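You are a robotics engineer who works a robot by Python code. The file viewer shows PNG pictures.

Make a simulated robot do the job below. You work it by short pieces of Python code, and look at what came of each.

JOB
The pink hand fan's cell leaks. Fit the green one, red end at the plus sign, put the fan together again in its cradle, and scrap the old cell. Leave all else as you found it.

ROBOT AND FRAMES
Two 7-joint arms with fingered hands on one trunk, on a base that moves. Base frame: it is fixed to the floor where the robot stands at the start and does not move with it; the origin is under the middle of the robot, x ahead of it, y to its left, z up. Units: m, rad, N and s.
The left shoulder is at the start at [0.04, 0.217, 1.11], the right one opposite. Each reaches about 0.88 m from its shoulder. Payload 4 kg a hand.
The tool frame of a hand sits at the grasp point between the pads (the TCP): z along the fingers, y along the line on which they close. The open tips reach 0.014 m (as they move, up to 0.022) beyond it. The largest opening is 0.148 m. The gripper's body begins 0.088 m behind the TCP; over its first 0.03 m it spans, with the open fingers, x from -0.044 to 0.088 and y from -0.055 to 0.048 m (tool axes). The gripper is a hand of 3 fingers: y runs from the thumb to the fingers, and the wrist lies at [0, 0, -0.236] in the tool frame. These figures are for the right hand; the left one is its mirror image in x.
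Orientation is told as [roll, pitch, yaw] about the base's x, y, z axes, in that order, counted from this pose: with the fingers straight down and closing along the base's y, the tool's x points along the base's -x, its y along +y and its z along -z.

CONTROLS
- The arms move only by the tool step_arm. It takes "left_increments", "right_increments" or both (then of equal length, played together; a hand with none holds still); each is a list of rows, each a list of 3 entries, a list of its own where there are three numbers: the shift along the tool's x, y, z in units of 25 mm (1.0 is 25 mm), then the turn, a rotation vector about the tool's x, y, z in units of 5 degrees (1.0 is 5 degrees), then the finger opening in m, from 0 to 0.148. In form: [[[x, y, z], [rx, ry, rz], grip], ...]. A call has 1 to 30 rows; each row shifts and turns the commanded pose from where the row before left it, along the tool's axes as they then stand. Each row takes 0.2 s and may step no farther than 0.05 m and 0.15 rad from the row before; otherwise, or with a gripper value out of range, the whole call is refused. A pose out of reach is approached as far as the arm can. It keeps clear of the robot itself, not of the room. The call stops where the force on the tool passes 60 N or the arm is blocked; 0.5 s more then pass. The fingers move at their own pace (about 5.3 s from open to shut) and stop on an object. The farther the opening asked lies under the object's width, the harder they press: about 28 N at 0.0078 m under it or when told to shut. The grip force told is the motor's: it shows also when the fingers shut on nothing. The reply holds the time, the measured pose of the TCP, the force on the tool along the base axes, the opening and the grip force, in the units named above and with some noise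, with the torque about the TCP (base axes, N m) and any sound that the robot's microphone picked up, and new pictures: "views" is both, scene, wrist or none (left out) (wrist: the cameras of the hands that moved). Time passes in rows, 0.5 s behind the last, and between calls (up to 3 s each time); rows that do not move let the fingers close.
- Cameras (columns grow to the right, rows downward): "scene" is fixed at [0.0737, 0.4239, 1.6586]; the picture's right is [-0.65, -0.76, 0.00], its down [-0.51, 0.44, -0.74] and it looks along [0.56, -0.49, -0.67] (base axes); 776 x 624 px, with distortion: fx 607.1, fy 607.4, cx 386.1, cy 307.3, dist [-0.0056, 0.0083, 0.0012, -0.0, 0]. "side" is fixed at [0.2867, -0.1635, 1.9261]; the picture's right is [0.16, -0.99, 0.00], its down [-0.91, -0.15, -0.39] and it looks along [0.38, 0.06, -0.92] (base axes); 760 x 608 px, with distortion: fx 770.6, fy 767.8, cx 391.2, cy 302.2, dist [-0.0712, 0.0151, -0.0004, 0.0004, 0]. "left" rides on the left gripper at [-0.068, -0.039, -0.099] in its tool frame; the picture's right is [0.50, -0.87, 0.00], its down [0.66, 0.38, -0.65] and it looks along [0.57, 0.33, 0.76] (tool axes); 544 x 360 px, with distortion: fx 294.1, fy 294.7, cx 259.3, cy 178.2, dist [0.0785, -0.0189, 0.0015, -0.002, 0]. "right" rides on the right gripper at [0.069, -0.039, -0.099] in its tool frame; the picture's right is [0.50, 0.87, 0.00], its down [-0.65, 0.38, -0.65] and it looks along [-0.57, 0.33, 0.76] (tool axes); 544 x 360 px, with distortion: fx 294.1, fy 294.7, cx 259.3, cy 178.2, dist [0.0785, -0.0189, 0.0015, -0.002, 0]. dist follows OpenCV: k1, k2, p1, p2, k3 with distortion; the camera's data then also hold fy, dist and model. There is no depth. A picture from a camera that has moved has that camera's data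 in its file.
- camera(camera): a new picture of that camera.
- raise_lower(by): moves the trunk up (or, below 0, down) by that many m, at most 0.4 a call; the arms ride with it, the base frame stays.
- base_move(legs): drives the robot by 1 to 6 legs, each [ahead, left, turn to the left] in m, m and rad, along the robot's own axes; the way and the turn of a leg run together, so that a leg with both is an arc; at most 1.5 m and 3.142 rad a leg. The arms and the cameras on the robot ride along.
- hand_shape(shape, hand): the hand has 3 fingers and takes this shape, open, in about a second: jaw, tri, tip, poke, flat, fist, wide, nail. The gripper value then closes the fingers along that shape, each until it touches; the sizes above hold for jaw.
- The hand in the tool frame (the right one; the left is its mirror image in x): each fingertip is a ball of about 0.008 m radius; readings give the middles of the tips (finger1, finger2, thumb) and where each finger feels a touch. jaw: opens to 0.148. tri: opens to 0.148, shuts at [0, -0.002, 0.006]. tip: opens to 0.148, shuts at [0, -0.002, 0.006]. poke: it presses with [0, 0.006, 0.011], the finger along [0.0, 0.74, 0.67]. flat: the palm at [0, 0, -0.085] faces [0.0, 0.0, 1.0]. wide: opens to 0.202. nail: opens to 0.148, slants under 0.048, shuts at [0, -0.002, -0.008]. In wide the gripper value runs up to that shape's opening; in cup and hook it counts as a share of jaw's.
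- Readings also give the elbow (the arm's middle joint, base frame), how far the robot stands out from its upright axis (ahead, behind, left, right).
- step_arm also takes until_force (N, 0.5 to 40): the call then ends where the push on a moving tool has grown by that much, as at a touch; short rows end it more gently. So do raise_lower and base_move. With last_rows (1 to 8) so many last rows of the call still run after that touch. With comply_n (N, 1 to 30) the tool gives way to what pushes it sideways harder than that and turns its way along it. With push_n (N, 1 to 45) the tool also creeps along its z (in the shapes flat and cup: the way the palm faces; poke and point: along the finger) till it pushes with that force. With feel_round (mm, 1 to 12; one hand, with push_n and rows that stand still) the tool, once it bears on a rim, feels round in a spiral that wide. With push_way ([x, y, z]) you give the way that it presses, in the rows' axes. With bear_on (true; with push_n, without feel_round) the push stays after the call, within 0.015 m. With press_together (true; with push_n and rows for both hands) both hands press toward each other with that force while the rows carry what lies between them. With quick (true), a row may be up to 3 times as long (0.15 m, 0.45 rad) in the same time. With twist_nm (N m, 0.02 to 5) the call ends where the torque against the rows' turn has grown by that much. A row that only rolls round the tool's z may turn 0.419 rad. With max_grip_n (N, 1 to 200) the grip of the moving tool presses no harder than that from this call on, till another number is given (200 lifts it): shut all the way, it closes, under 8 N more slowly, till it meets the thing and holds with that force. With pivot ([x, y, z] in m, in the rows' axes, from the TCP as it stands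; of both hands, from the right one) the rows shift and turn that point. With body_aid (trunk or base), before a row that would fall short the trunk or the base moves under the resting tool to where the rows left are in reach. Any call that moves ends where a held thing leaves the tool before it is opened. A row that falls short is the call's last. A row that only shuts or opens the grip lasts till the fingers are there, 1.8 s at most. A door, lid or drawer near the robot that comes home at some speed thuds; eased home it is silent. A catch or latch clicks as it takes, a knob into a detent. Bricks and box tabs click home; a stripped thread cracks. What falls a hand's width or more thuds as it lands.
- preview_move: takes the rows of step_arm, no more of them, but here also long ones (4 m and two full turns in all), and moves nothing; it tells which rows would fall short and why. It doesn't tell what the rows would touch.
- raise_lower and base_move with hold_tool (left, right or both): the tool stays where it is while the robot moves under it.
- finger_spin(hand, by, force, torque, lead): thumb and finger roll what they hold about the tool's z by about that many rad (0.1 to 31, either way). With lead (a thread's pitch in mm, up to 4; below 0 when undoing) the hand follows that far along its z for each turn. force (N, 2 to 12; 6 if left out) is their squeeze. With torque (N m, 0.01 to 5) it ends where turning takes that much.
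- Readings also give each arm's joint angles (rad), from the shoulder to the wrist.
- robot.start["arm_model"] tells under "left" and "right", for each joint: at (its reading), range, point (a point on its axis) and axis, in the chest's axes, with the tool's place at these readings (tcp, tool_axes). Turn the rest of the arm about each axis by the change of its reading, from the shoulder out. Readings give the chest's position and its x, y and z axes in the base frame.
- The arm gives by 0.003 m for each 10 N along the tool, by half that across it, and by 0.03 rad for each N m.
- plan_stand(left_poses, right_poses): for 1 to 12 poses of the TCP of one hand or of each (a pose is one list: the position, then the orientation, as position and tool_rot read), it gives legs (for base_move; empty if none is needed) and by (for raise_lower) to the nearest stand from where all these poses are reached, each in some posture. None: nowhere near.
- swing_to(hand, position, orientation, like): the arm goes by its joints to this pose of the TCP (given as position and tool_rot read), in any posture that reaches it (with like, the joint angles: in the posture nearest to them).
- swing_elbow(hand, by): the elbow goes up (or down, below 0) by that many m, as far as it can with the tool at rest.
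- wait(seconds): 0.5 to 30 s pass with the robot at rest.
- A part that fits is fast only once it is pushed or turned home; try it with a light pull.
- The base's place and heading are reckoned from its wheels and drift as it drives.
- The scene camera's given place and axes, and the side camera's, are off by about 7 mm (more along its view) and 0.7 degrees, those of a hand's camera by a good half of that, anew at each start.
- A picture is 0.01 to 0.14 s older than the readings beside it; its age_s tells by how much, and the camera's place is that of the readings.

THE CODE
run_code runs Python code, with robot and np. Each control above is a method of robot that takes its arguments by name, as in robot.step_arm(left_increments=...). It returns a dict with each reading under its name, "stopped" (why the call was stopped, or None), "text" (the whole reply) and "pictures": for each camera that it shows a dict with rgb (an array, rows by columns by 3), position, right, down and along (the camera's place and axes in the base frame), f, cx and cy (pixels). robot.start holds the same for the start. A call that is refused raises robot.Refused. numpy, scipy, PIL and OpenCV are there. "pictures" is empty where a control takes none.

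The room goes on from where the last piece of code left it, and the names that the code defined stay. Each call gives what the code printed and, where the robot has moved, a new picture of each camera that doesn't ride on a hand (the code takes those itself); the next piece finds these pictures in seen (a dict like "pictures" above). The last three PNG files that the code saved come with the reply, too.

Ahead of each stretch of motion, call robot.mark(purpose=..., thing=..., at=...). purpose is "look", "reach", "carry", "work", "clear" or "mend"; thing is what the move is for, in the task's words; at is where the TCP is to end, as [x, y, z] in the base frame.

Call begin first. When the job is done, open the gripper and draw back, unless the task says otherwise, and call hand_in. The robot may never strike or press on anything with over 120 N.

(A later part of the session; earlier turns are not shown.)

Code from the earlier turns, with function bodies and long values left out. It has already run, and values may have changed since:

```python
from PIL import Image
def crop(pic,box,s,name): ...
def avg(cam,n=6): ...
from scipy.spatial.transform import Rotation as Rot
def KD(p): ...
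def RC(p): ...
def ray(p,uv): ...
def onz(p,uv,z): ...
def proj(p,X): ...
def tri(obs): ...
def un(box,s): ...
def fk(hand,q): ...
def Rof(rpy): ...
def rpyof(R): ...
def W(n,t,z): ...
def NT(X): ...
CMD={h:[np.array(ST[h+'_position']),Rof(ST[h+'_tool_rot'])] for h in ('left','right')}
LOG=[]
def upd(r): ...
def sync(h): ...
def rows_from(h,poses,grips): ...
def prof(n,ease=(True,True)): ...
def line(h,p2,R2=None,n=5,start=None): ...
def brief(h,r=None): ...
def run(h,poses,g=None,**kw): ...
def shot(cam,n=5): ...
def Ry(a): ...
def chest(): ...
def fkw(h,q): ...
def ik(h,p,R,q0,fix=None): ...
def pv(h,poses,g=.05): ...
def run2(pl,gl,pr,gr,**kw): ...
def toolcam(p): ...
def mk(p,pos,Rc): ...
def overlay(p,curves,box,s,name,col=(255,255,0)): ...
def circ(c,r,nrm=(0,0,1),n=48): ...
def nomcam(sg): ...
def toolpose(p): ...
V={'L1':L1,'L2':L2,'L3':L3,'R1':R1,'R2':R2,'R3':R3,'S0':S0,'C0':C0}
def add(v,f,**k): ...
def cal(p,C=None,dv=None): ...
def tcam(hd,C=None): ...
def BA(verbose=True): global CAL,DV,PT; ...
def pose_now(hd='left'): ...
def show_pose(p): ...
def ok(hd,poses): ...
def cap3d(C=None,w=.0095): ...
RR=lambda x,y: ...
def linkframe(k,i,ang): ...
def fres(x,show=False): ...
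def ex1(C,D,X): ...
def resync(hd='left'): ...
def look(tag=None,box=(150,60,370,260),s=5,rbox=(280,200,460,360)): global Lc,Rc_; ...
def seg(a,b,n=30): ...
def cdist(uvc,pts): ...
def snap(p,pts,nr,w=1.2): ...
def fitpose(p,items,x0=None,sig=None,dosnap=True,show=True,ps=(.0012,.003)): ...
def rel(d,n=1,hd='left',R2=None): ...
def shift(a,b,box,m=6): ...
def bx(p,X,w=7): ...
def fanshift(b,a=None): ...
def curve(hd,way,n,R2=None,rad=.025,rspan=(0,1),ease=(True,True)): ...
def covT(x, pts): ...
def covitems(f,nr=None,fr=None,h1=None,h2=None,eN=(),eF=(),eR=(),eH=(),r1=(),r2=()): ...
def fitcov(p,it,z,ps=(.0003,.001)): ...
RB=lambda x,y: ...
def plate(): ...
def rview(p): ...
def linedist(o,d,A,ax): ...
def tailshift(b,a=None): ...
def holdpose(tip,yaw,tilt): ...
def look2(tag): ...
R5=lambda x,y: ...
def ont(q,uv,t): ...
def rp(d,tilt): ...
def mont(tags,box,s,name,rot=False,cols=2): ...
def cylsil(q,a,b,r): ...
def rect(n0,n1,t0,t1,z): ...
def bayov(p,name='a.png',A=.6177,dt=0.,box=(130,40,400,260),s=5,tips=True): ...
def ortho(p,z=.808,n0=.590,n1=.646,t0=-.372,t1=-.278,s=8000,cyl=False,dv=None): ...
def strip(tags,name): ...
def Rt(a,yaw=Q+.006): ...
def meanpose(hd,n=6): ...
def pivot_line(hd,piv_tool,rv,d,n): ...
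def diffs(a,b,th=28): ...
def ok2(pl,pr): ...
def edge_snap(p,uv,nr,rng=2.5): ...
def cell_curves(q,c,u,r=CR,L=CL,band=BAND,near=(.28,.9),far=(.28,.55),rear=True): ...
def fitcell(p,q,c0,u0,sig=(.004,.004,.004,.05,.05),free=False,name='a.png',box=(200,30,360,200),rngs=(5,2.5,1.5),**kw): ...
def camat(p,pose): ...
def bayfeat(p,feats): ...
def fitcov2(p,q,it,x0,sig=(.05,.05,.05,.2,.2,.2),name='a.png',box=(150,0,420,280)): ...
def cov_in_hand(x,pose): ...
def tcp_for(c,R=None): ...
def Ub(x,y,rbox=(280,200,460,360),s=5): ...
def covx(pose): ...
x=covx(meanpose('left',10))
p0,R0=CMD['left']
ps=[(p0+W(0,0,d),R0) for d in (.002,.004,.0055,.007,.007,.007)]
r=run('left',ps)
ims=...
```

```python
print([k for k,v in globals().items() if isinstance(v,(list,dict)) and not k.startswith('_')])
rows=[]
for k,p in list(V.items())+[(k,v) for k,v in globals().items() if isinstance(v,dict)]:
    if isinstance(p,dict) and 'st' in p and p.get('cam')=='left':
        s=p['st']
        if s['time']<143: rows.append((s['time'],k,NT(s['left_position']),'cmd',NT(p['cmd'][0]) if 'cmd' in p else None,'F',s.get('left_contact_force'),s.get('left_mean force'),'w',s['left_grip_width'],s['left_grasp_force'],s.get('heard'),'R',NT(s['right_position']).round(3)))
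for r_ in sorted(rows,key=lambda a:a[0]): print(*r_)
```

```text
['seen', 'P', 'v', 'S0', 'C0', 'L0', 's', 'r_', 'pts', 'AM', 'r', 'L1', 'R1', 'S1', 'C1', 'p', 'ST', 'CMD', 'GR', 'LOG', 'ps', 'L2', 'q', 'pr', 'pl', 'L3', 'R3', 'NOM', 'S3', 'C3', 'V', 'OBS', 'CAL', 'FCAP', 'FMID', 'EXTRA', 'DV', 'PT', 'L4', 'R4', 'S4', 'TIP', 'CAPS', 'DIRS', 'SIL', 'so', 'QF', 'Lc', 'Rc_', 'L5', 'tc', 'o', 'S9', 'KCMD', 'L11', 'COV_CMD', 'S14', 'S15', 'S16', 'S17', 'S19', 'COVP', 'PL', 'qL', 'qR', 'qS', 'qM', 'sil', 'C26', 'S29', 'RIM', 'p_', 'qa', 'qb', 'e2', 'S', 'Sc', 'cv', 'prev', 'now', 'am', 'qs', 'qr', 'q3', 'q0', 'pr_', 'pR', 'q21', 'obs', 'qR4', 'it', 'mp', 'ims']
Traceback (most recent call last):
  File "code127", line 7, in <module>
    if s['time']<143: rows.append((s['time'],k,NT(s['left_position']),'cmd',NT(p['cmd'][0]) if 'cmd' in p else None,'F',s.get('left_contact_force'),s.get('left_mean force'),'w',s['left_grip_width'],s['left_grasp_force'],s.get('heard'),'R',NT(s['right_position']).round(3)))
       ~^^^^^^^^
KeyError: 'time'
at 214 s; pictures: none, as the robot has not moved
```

```python
print(len(LOG),type(LOG[0]))
for e in LOG:
    try:
        if e['time']<80 or e.get('heard'):
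            print(e['time'],NT(e['left_position']),e['left_tool_rot'],'F',e['left_contact_force'],e.get('left_mean force'),'w',e['left_grip_width'],e['left_grasp_force'],e.get('heard'),(e.get('stopped') or '')[:60],'R',NT(e['right_position']).round(3),e['right_contact_force'][2])
    except Exception as ex: print(ex,str(e)[:100])
```

```text
105 <class 'dict'>
7.3 [ 0.7623 -0.1833  0.9781] [0.002, 0.0, -0.186] F [0.4, -0.8, 0.4] None w 0.1478 0.0 None  R [ 0.556 -0.415  0.958] 0.0
10.3 [ 0.6434 -0.2451  0.9314] [0.002, 0.0, -0.187] F [0.3, -0.8, -0.2] None w 0.0698 0.1 None  R [ 0.541 -0.521  0.926] 0.2
12.1 [ 0.6188 -0.2548  0.8841] [0.002, 0.0, -0.186] F [-0.7, 0.0, -0.2] None w 0.0295 0.1 None  R [ 0.541 -0.521  0.926] 0.3
14.8 [ 0.6163 -0.2552  0.8387] [0.0, -0.003, -0.192] F [0.1, 0.7, 0.0] None w 0.0293 0.1 None  R [ 0.541 -0.521  0.926] -0.2
16.6 [ 0.6165 -0.2568  0.8396] [-0.012, -0.005, -0.194] F [-1.3, -5.9, 3.4] [-0.26, -4.74, 2.77] w 0.0206 19.9 None  R [ 0.541 -0.522  0.926] -0.4
18.2 [ 0.6161 -0.2537  0.8419] [-0.001, -0.003, -0.195] F [-0.1, -0.2, 1.4] None w 0.0202 19.7 pop, pop  R [ 0.541 -0.521  0.926] 0.4
19.6 [ 0.6169 -0.2559  0.8573] [-0.001, -0.005, -0.195] F [-0.5, -0.7, 0.1] None w 0.0192 19.8 None  R [ 0.541 -0.522  0.926] -0.1
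22.6 [ 0.7133 -0.146   0.8037] [-0.003, -0.001, -0.195] F [0.9, 0.6, -0.5] None w 0.0203 8.7 None  R [ 0.541 -0.521  0.926] -0.5
24.2 [ 0.7139 -0.1463  0.7962] [-0.001, -0.002, -0.193] F [-0.6, -0.3, 1.0] None w 0.0203 8.0 None stopped in row 6 (left hand): the force on the tool changed  R [ 0.541 -0.521  0.926] 0.1
25.6 [ 0.7139 -0.1464  0.7958] [-0.001, -0.004, -0.195] F [-0.1, -0.7, -0.7] [0.14, 0.02, 0.5] w 0.0352 0.2 None  R [ 0.541 -0.521  0.926] -0.6
29.3 [ 0.6094 -0.3012  0.8558] [0.003, -0.003, 1.382] F [-0.4, -0.6, -1.0] None w 0.073 0.0 None  R [ 0.54  -0.521  0.926] 0.6
31.2 [ 0.6093 -0.3002  0.8199] [0.003, -0.002, 1.391] F [0.1, 0.1, 0.0] None w 0.0699 0.1 None  R [ 0.541 -0.521  0.926] 0.3
32.7 [ 0.6091 -0.3004  0.82  ] [0.003, -0.002, 1.391] F [-1.3, 0.1, 0.3] [0.27, 0.09, 0.2] w 0.0502 7.7 None  R [ 0.54  -0.521  0.926] 0.1
34.5 [ 0.6084 -0.3002  0.8303] [0.005, -0.001, 1.39] F [-1.0, -1.5, -1.0] None w 0.0502 8.6 None  R [ 0.541 -0.522  0.926] 0.3
37.1 [ 0.6083 -0.3045  0.8688] [0.004, 0.001, 1.39] F [0.2, 0.3, -2.0] None w 0.0506 8.0 None  R [ 0.541 -0.522  0.926] -0.2
39.3 [ 0.6073 -0.301   0.8409] [0.005, 0.002, 1.392] F [-0.7, -0.9, -1.9] None w 0.0497 8.4 None  R [ 0.541 -0.521  0.926] -0.4
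41.0 [ 0.6066 -0.3037  0.8309] [0.004, -0.004, 1.392] F [-0.7, -0.4, -0.5] [-0.49, 0.08, 0.1] w 0.0502 8.3 None  R [ 0.541 -0.521  0.926] 0.8
42.4 [ 0.6081 -0.304   0.8381] [0.004, -0.003, 1.389] F [-0.6, -0.1, -1.4] None w 0.0502 7.6 None  R [ 0.541 -0.521  0.926] 0.7
45.4 [ 0.7227 -0.2635  0.8062] [-0.017, -0.059, 1.391] F [0.0, -0.2, -0.7] None w 0.0502 8.0 None  R [ 0.541 -0.521  0.926] 0.1
47.2 [ 0.7214 -0.2632  0.7977] [-0.015, -0.059, 1.391] F [0.3, -0.2, 0.0] None w 0.0506 7.6 None stopped in row 6 (left hand): the force on the tool changed  R [ 0.541 -0.522  0.926] 0.4
48.8 [ 0.7213 -0.2633  0.798 ] [-0.015, -0.059, 1.391] F [-0.8, 0.5, 0.9] [-0.06, -0.03, 0.23] w 0.0687 0.0 None  R [ 0.541 -0.521  0.926] 0.2
51.3 [ 0.6142 -0.3233  0.8503] [0.002, 0.002, 1.384] F [0.1, -0.8, 0.3] None w 0.0424 0.1 None  R [ 0.541 -0.521  0.926] 0.5
54.0 [ 0.6113 -0.324   0.8176] [0.003, 0.001, 1.384] F [-0.3, 0.7, 1.5] None w 0.0345 0.0 None stopped in row 10 (left hand): the force on the tool changed R [ 0.541 -0.522  0.926] -0.3
56.7 [ 0.6127 -0.324   0.8161] [0.003, 0.002, 1.391] F [0.6, 0.4, 4.4] [-0.05, -0.01, 4.21] w 0.0176 5.0 None  R [ 0.54  -0.521  0.926] 0.1
58.2 [ 0.6124 -0.3244  0.8206] [0.003, 0.0, 1.391] F [0.1, 0.5, 0.4] None w 0.0142 4.8 None  R [ 0.541 -0.521  0.926] -0.3
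59.2 [ 0.6128 -0.3239  0.8398] [0.003, 0.002, 1.391] F [0.0, -0.2, -0.8] None w 0.0394 0.1 None  R [ 0.541 -0.521  0.926] -0.7
60.1 [ 0.6127 -0.324   0.8397] [0.003, 0.0, 1.391] F [-0.2, -0.2, -0.6] None w 0.1413 0.0 None  R [ 0.541 -0.521  0.926] 1.3
65.9 [ 0.6119 -0.3248  0.8355] [0.003, 0.0, 1.391] F [0.7, 0.2, 0.4] None w 0.03 0.1 None  R [ 0.541 -0.521  0.926] 0.6
68.8 [ 0.6116 -0.323   0.8024] [0.003, 0.0, 1.391] F [-0.6, -0.6, -0.2] None w 0.0333 0.0 None stopped in row 10 (left hand): the force on the tool changed R [ 0.541 -0.522  0.926] 0.1
70.8 [ 0.6118 -0.3231  0.8013] [0.003, 0.002, 1.391] F [-0.1, -0.6, 2.7] [-0.18, -0.01, 3.79] w 0.0254 0.6 None  R [ 0.54  -0.521  0.926] -0.2
71.7 [ 0.6123 -0.3231  0.8013] [0.001, 0.0, 1.391] F [1.0, 1.1, 4.2] [0.63, 0.21, 3.33] w 0.0225 7.6 None  R [ 0.541 -0.521  0.926] -0.2
73.2 [ 0.6121 -0.3234  0.8039] [0.003, 0.002, 1.391] F [-1.3, -0.6, -1.1] None w 0.0172 7.6 None  R [ 0.541 -0.522  0.926] 0.3
76.3 [ 0.6121 -0.3241  0.8017] [0.001, 0.004, 1.391] F [1.5, -0.9, 5.6] None w 0.0177 8.1 None  R [ 0.62  -0.443  0.815] 0.4
77.0 [ 0.6121 -0.3242  0.8017] [0.002, 0.005, 1.391] F [0.7, -1.0, 5.9] None w 0.0177 7.5 None  R [ 0.62  -0.446  0.808] -0.2
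78.6 [ 0.612  -0.3241  0.8017] [0.002, 0.001, 1.392] F [-0.6, -0.7, 4.2] [0.84, 0.24, 5.18] w 0.0177 8.1 None  R [ 0.618 -0.445  0.801] 5.0
169.4 [ 0.5904 -0.3219  0.8161] [0.052, 0.002, 1.385] F [0.1, 0.5, 0.3] None w 0.0284 0.0 pop  R [ 0.603 -0.442  0.805] 15.8
193.9 [ 0.5898 -0.3225  0.8055] [-0.019, 0.007, 1.392] F [2.5, 1.7, 20.4] None w 0.0482 0.2 snap  R [ 0.54  -0.52   0.927] -0.5
212.7 [ 0.6103 -0.2999  0.8177] [-0.033, -0.005, 1.383] F [-0.2, 1.5, 10.1] [-0.57, 1.88, 10.41] w 0.0445 9.3 snap  R [ 0.54  -0.52   0.927] 0.4
214.5 [ 0.6083 -0.3002  0.8208] [-0.033, -0.006, 1.385] F [-1.1, 0.3, 0.4] [-0.32, 0.28, 0.43] w 0.0442 9.2 pop  R [ 0.54  -0.52   0.927] 0.6
at 214 s; pictures: none, as the robot has not moved
```

```python
p0,R0=CMD['left']
robot.mark(purpose='work',thing='cover of the pink hand fan',at=list(p0+W(0,-.0006,.010)))
ps=[(p0+W(0,dt,d),R0) for dt,d in ((0,.0015),(-.0002,.0035),(-.0007,.0055),(-.0008,.008),(-.0008,.010),(-.0008,.010),(-.0008,.010))]
r=run('left',ps)
look('cv6',box=(100,0,380,280),s=5)
ims=[Image.fromarray(V[k]['rgb']).crop((285,195,345,260)).rotate(180).resize((480,520),Image.BICUBIC) for k in ('cv2r','cv5r','cv6r')]
Image.fromarray(np.hstack([np.array(i) for i in ims])).save('c.png')
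```

```text
left t 216.3 ntz [ 0.6085 -0.3005  0.8301] cmd [ 0.6095 -0.3001  0.8296] rot [-0.031, -0.006, 1.383] F [ 0.4  0.4 -0.1] M [ 0.   -0.01  0.  ] w 0.0446 gf 9.4 stop None
    {'left_mean force': [0.03, -0.01, 0.0], 'left_touch': [[-0.0134, 0.0107, 0.0017], [0.0128, 0.0099, 0.0015], [-0.0005, -0.0299, 0.0057]], 'right_mean force': [0.13, -0.25, 0.14], "left joints allow a turn about the tool's z of": [4.363, -2.094]}
pose [ 0.6085 -0.3006  0.8288] [-0.032  -0.0067  1.5701] cmd [ 0.6095 -0.3001  0.8296]
tips [[-0.0131, 0.0158, 0.0022], [0.0124, 0.0162, 0.0013], [0.0, -0.0341, 0.0058]]
at 216 s; pictures: scene, side, a.png, b.png, c.png
```

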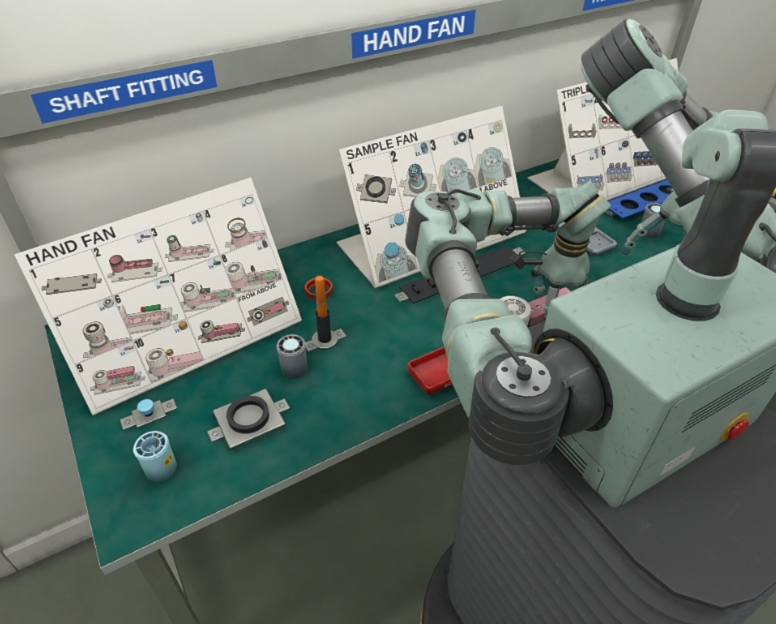

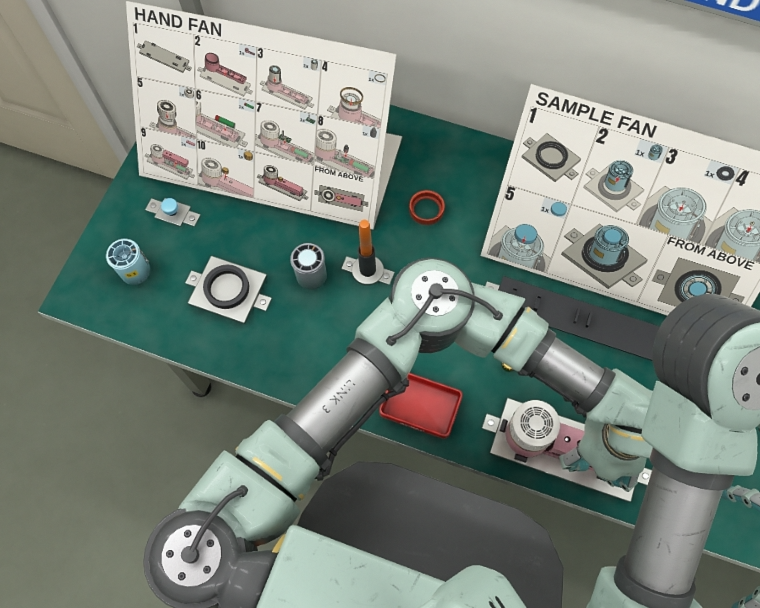

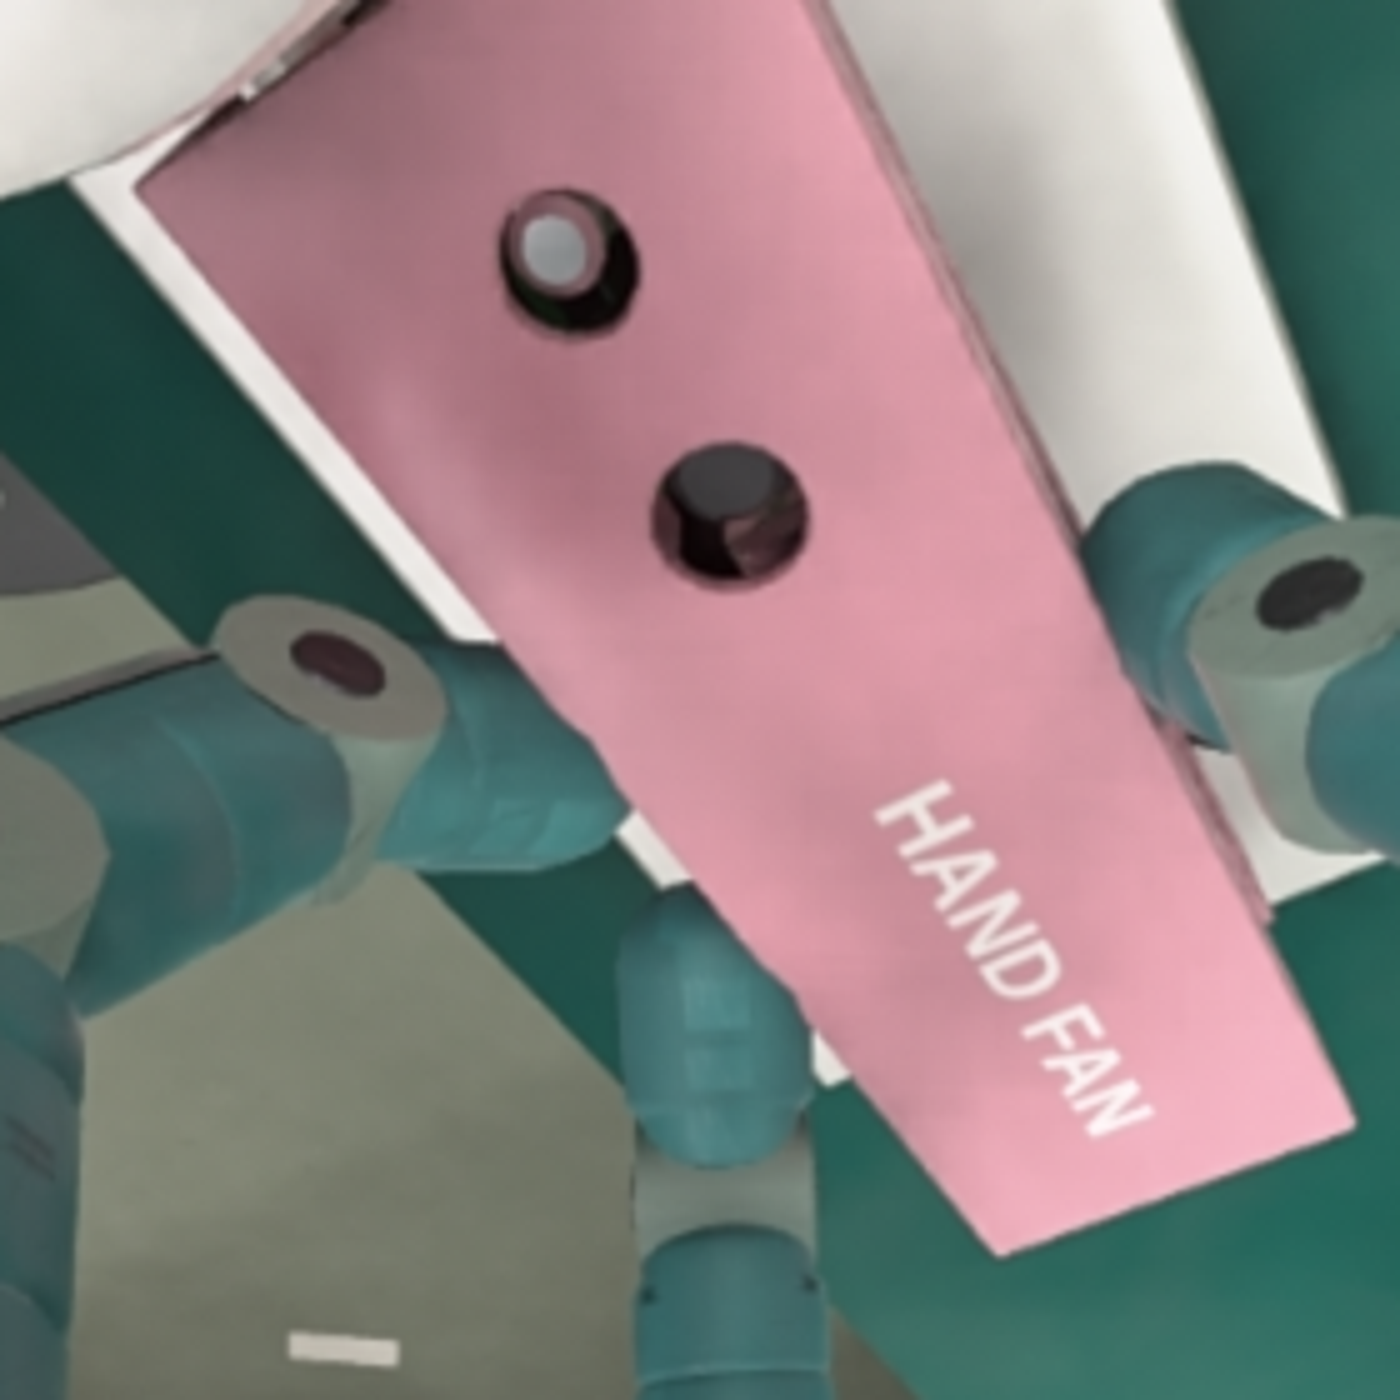

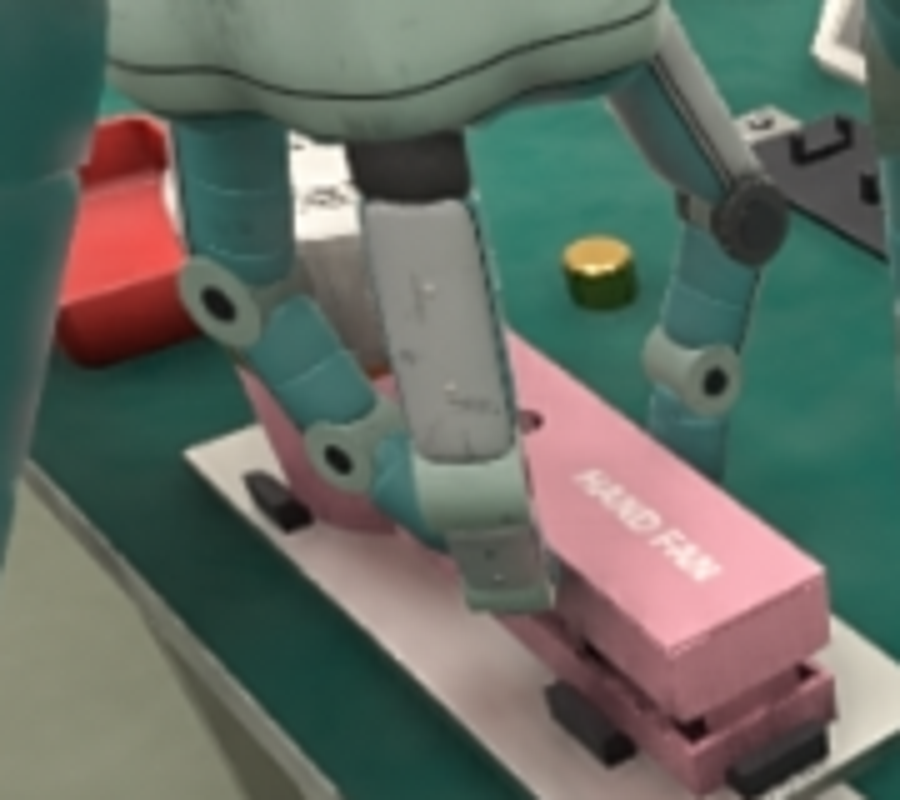

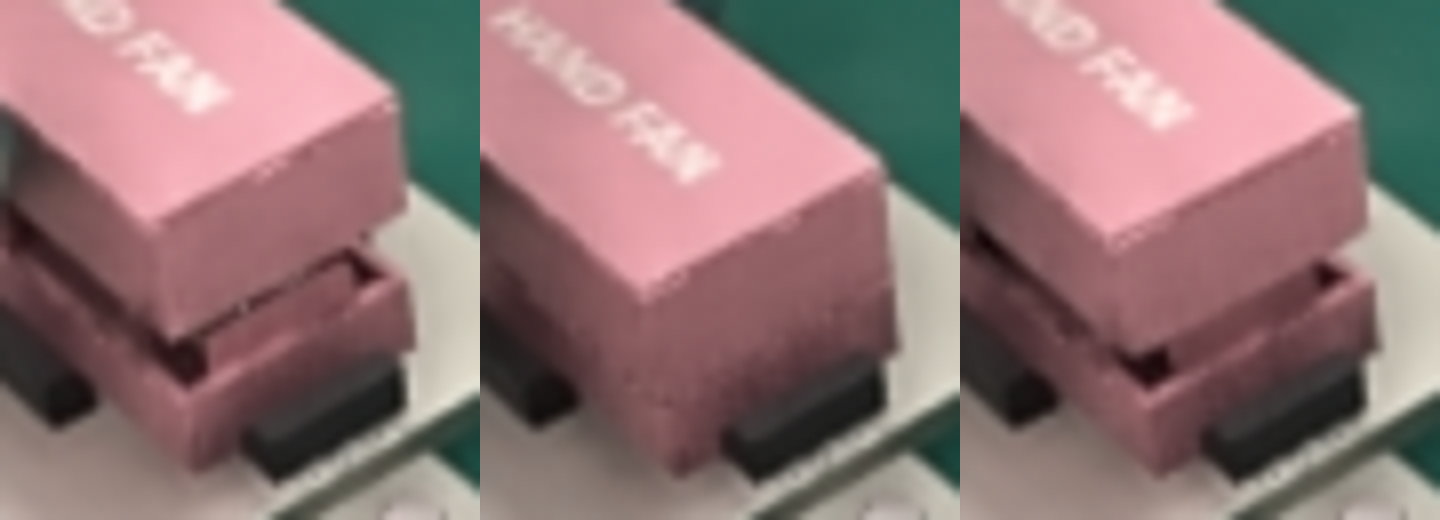

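```python
R0=CMD['left'][1]
robot.mark(purpose='work',thing='cover of the pink hand fan',at=list(W(.6095,-.2993,.817)))
zs=[(.828,-.3001),(.826,-.3000),(.824,-.2993),(.822,-.2991),(.820,-.2990),(.818,-.2990),(.816,-.2990),(.814,-.2990),(.812,-.2990),(.810,-.2990),(.8088,-.2990),(.8088,-.2990),(.8088,-.2990),(.8088,-.2990)]
r=run('left',[(W(.6096,t_,z_),R0) for z_,t_ in zs],[.042]*6+[.038]*8,until_force=24)
look('cv7',box=(100,0,380,280),s=5)
```

```text
left t 219.3 ntz [ 0.6095 -0.2993  0.8169] cmd [ 0.6096 -0.299   0.8088] rot [-0.042, -0.001, 1.383] F [-1.  -0.7 18.2] M [ 0.03 -0.21 -0.02] w 0.0445 gf 23.7 stop None
    {'left_mean force': [-1.14, 0.37, 17.53], 'left_touch': [[-0.0097, 0.0106, 0.0037], [0.01, 0.011, 0.0031], [0.0004, -0.0293, 0.0056]], 'right_mean force': [0.52, -0.28, 0.18], "left joints allow a turn about the tool's z of": [4.363, -2.094], 'heard': 'snap'}
pose [ 0.6091 -0.2996  0.8171] [-0.0407 -0.0022  1.5719] cmd [ 0.6096 -0.299   0.8088]
tips [[-0.0112, 0.0155, -0.0008], [0.0117, 0.0156, 0.0015], [0.0002, -0.0328, 0.0063]]
at 219 s; pictures: scene, side, a.png, b.png
```

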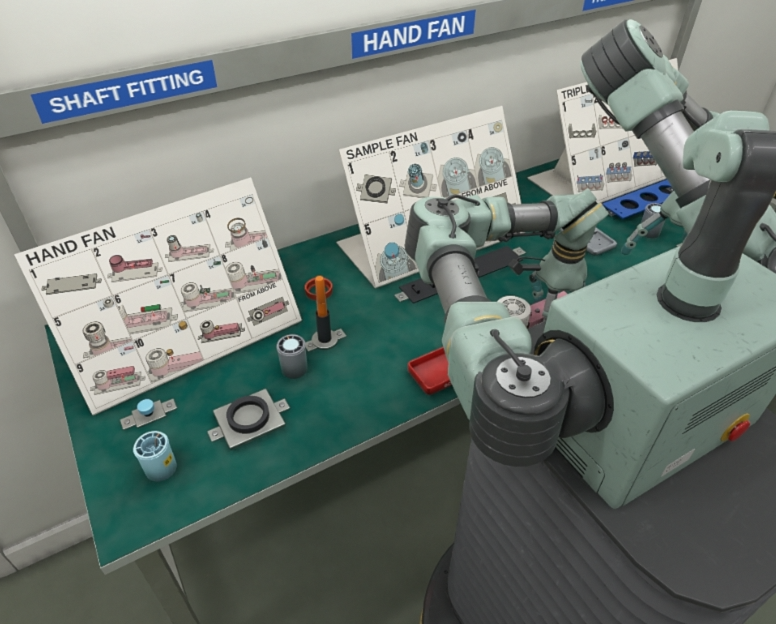

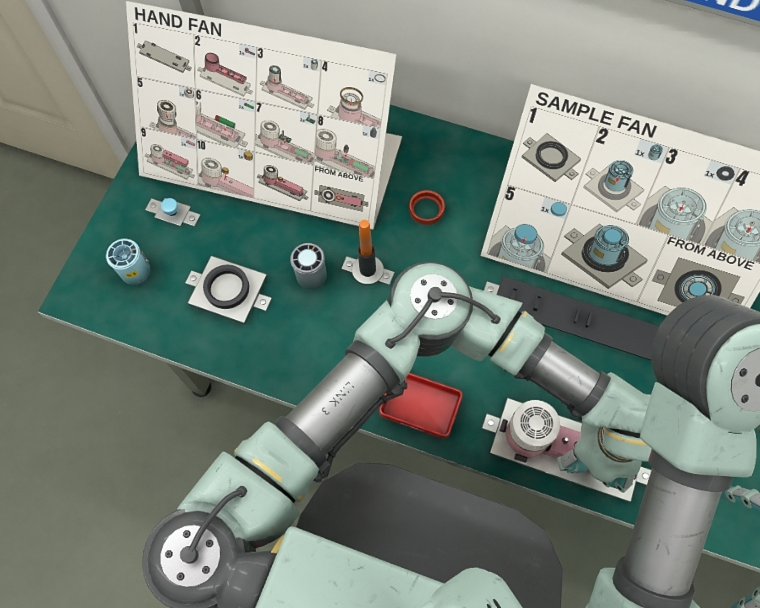

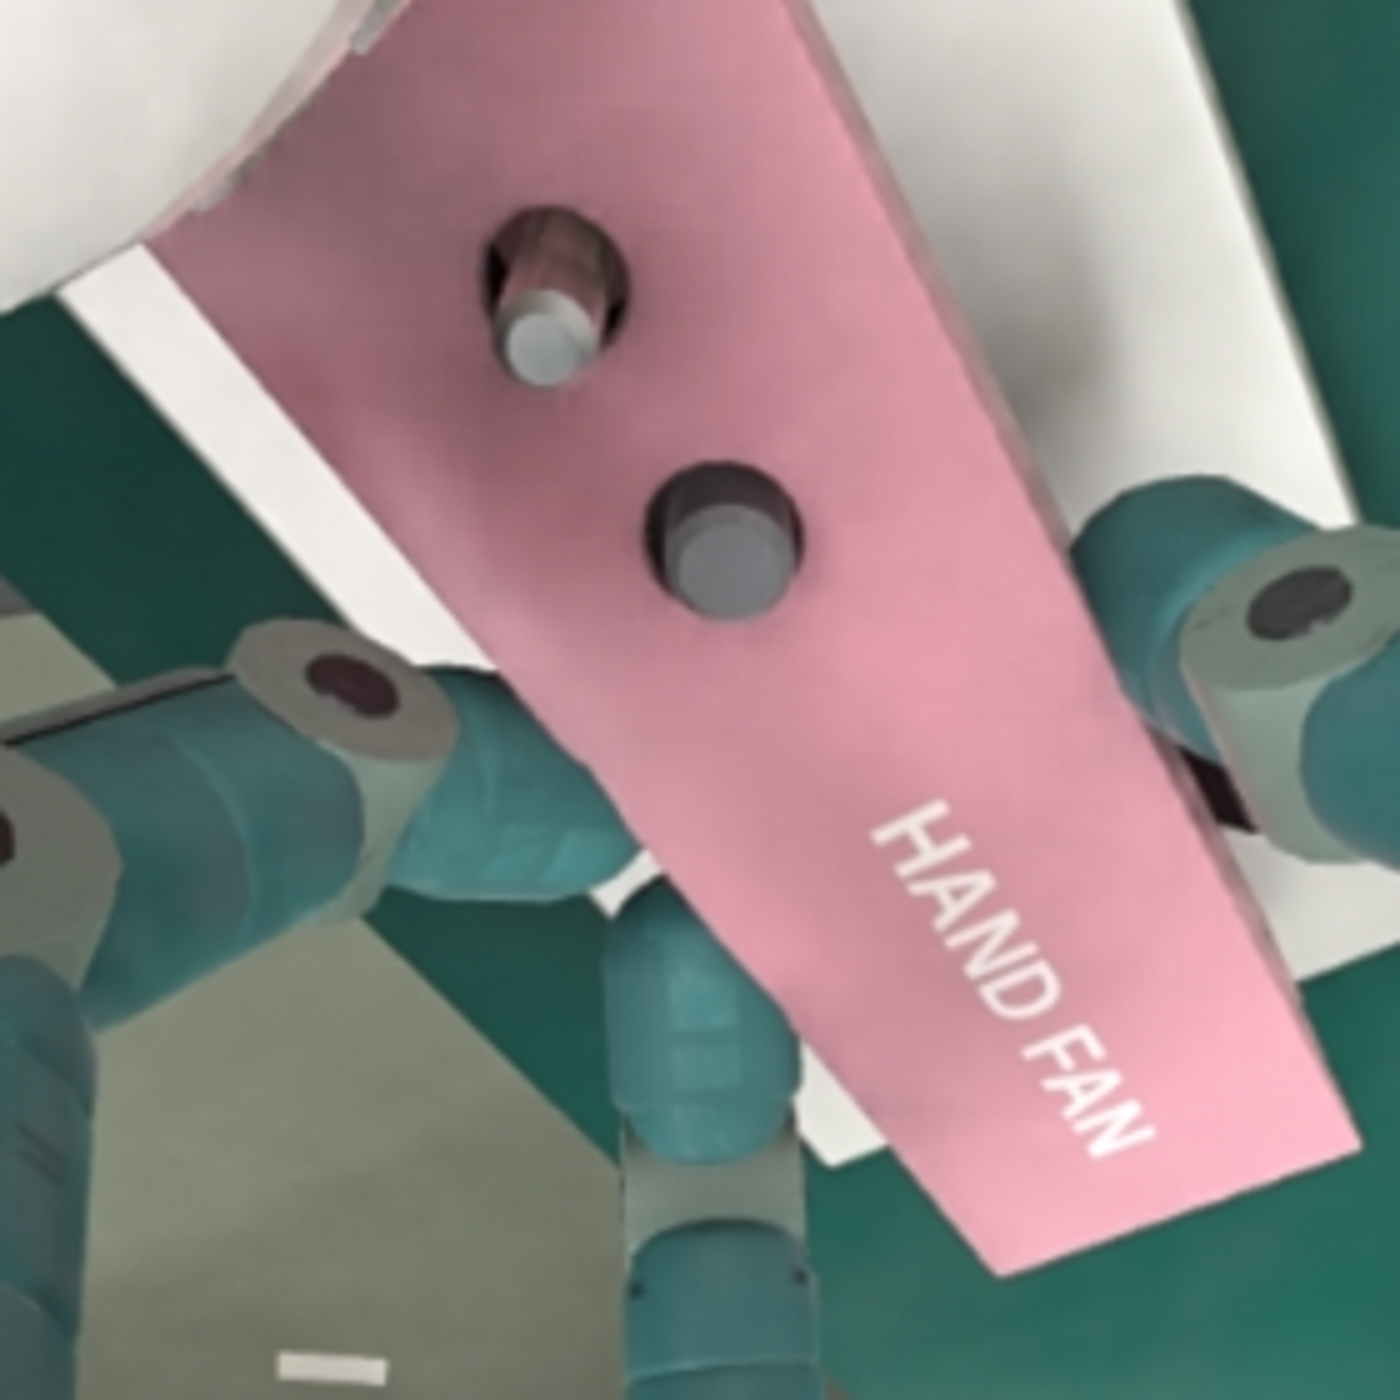

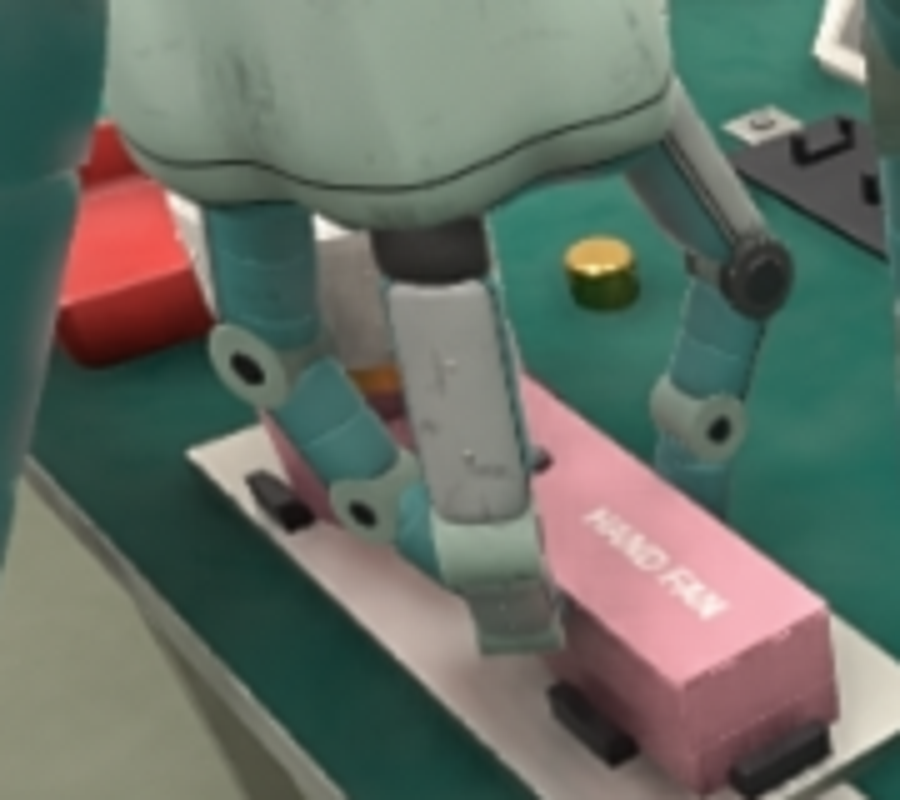

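```python
R0=CMD['left'][1]
r=run('left',[(W(.6096,-.2990,z_),R0) for z_ in (.811,.8135,.8155,.8167,.8173,.8173,.8173,.8173,.8173,.8173)])
look('cv8',box=(100,0,380,280),s=5)
fs=[robot.camera(camera='left') for _ in range(3)]
print([k for k in fs[0].keys()])
```

```text
left t 221.4 ntz [ 0.6091 -0.3004  0.8187] cmd [ 0.6096 -0.299   0.8173] rot [-0.035, -0.005, 1.381] F [-0.3  0.7  0.8] M [ 0.01 -0.11 -0.04] w 0.0441 gf 22.5 stop None
    {'left_mean force': [-0.37, -0.02, 1.97], 'left_touch': [[-0.0107, 0.0106, 0.0029], [0.0112, 0.0112, 0.0028], [-0.0001, -0.0289, 0.0064]], 'right_mean force': [0.03, 0.45, 0.2], "left joints allow a turn about the tool's z of": [4.363, -2.094]}
pose [ 0.6097 -0.2986  0.8186] [-0.0333 -0.0066  1.5713] cmd [ 0.6096 -0.299   0.8173]
tips [[-0.0109, 0.0167, 0.0002], [0.0117, 0.0156, 0.0015], [0.0, -0.0335, 0.0059]]
['stopped', 'text', 'taken', 'pictures']
at 221 s; pictures: scene, side, a.png, b.png
```

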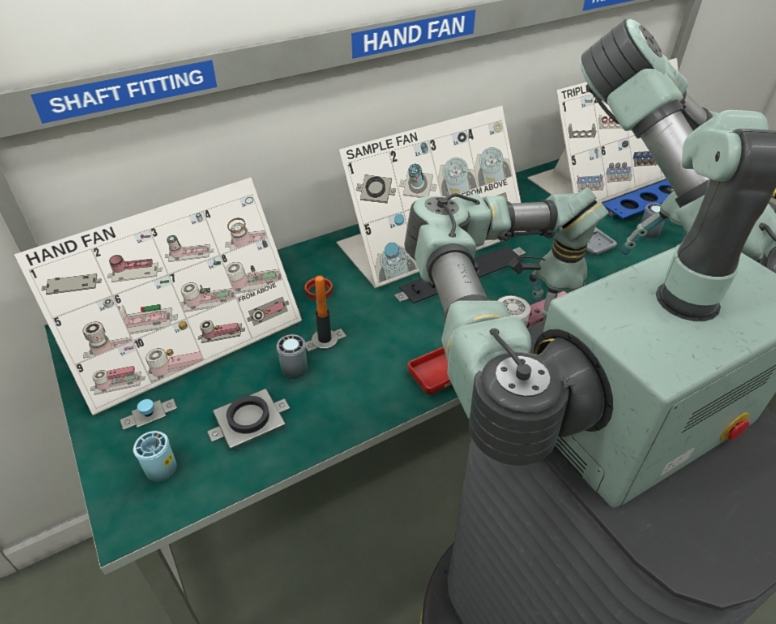

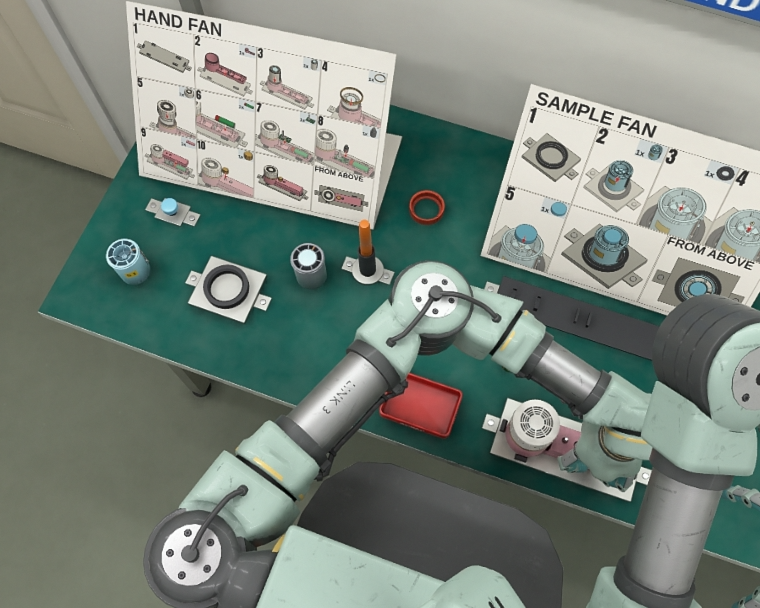

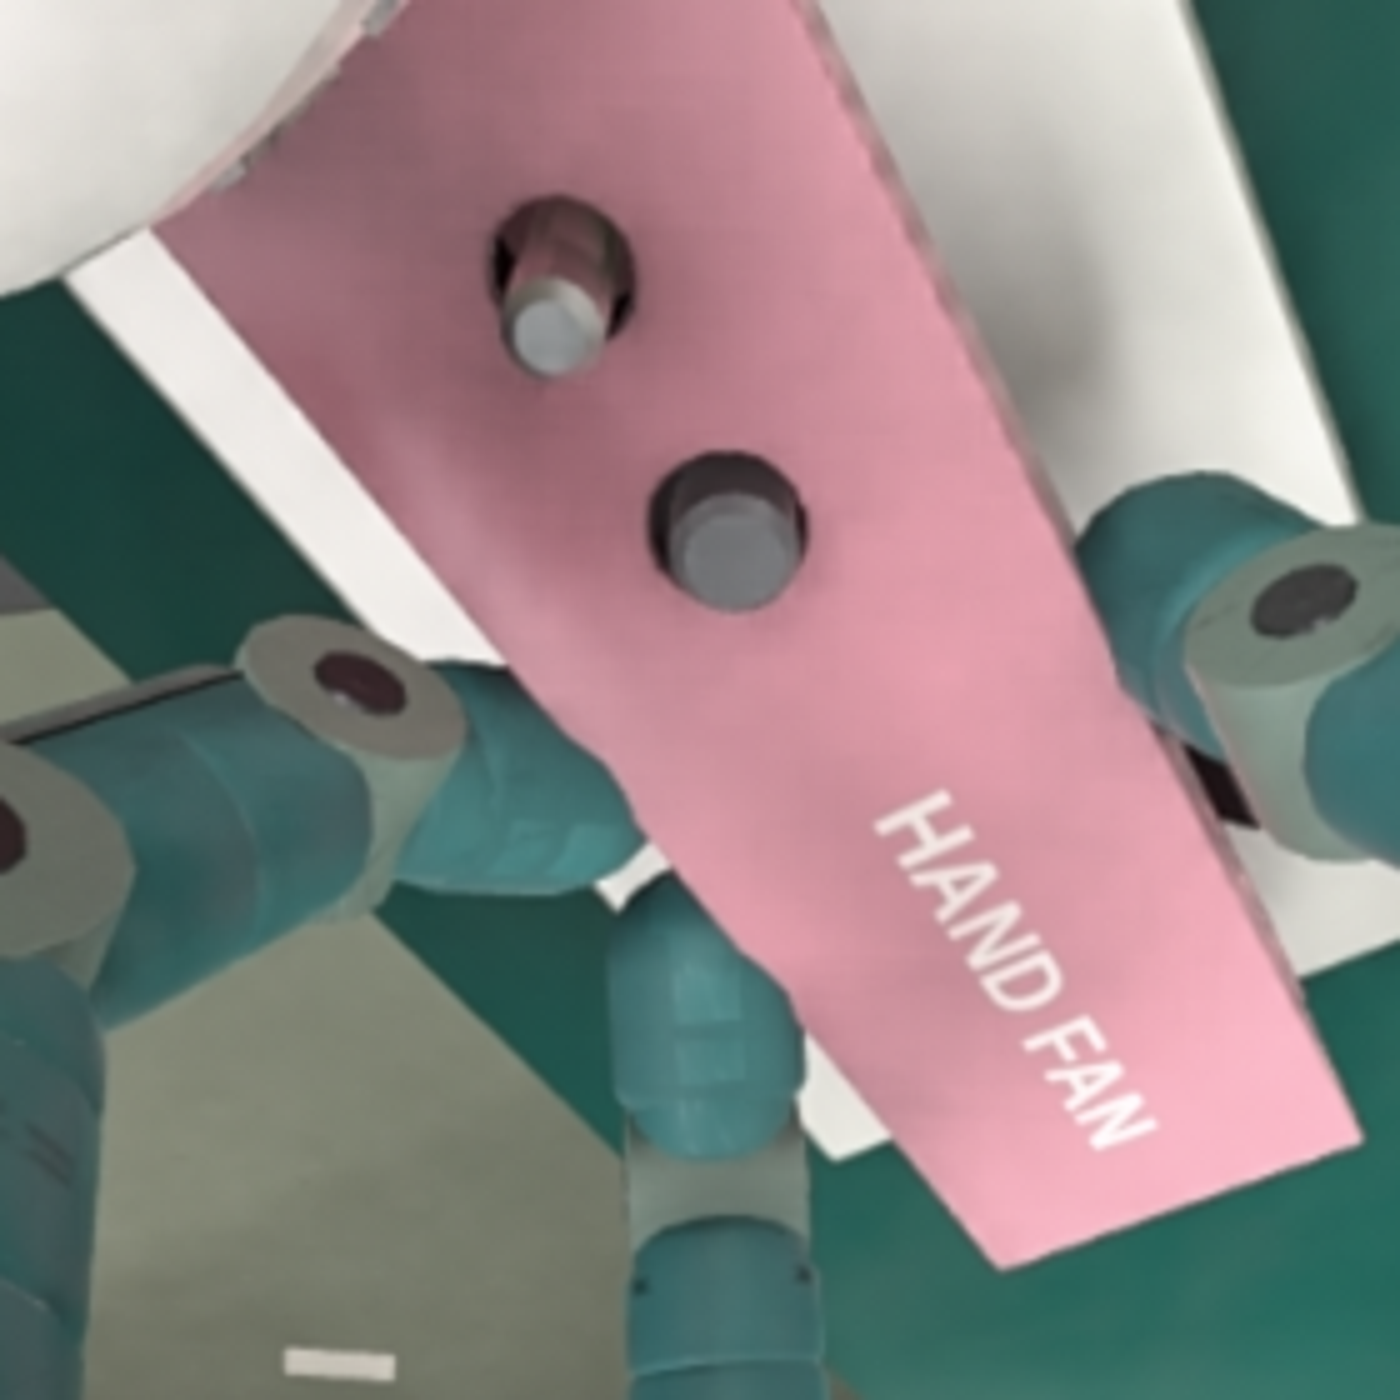

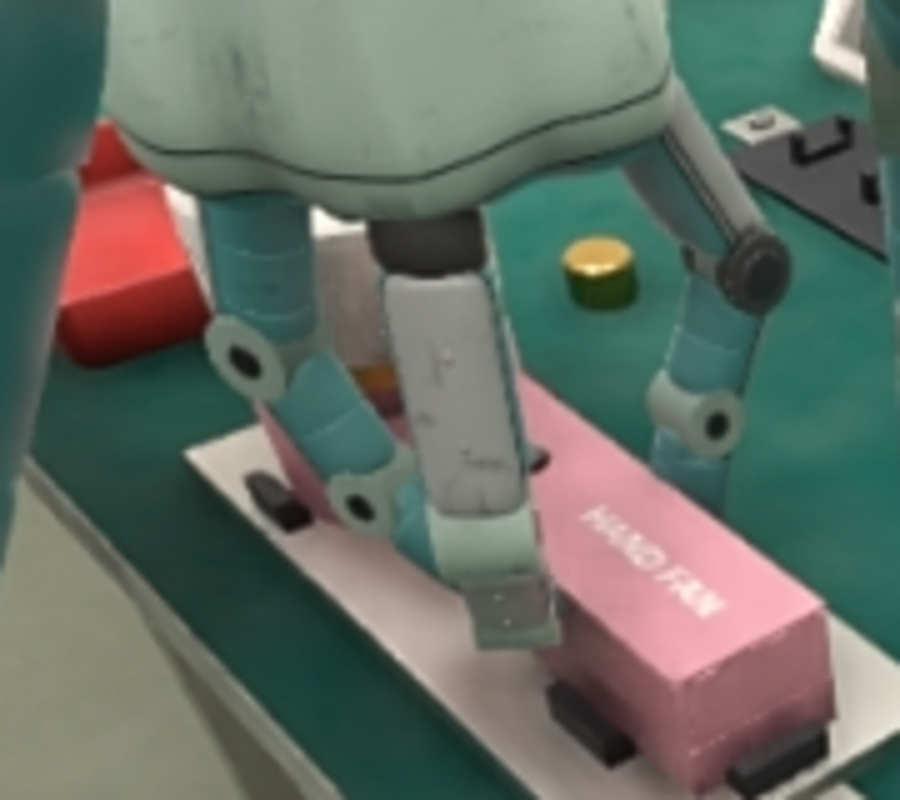

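```python
R1_=Rot.from_rotvec(W(0,1,0)*-.004).as_matrix()@CMD['left'][1]
r=run('left',[(W(.6095,-.2990,z_),R1_) for z_ in (.8179,.8184,.8188)+(.8188,)*7])
look('cv9',box=(100,0,380,280),s=5)
```

```text
left t 223.5 ntz [ 0.609  -0.3008  0.8191] cmd [ 0.6095 -0.299   0.8188] rot [-0.032, -0.004, 1.38] F [-1.2  0.4 -1.2] M [-0.   -0.04 -0.01] w 0.0442 gf 22.7 stop None
    {'left_mean force': [-0.42, 0.57, -0.74], 'left_touch': [[-0.0115, 0.0095, 0.0039], [0.0109, 0.01, 0.003], [0.0002, -0.0298, 0.0061]], 'right_mean force': [-0.15, 0.14, 0.01], "left joints allow a turn about the tool's z of": [4.363, -2.094]}
pose [ 0.6096 -0.3004  0.819 ] [-0.0327 -0.0039  1.5717] cmd [ 0.6095 -0.299   0.8188]
tips [[-0.0111, 0.0155, 0.0012], [0.0111, 0.0142, 0.0008], [0.0, -0.0335, 0.0059]]
at 224 s; pictures: scene, side, a.png, b.png
```

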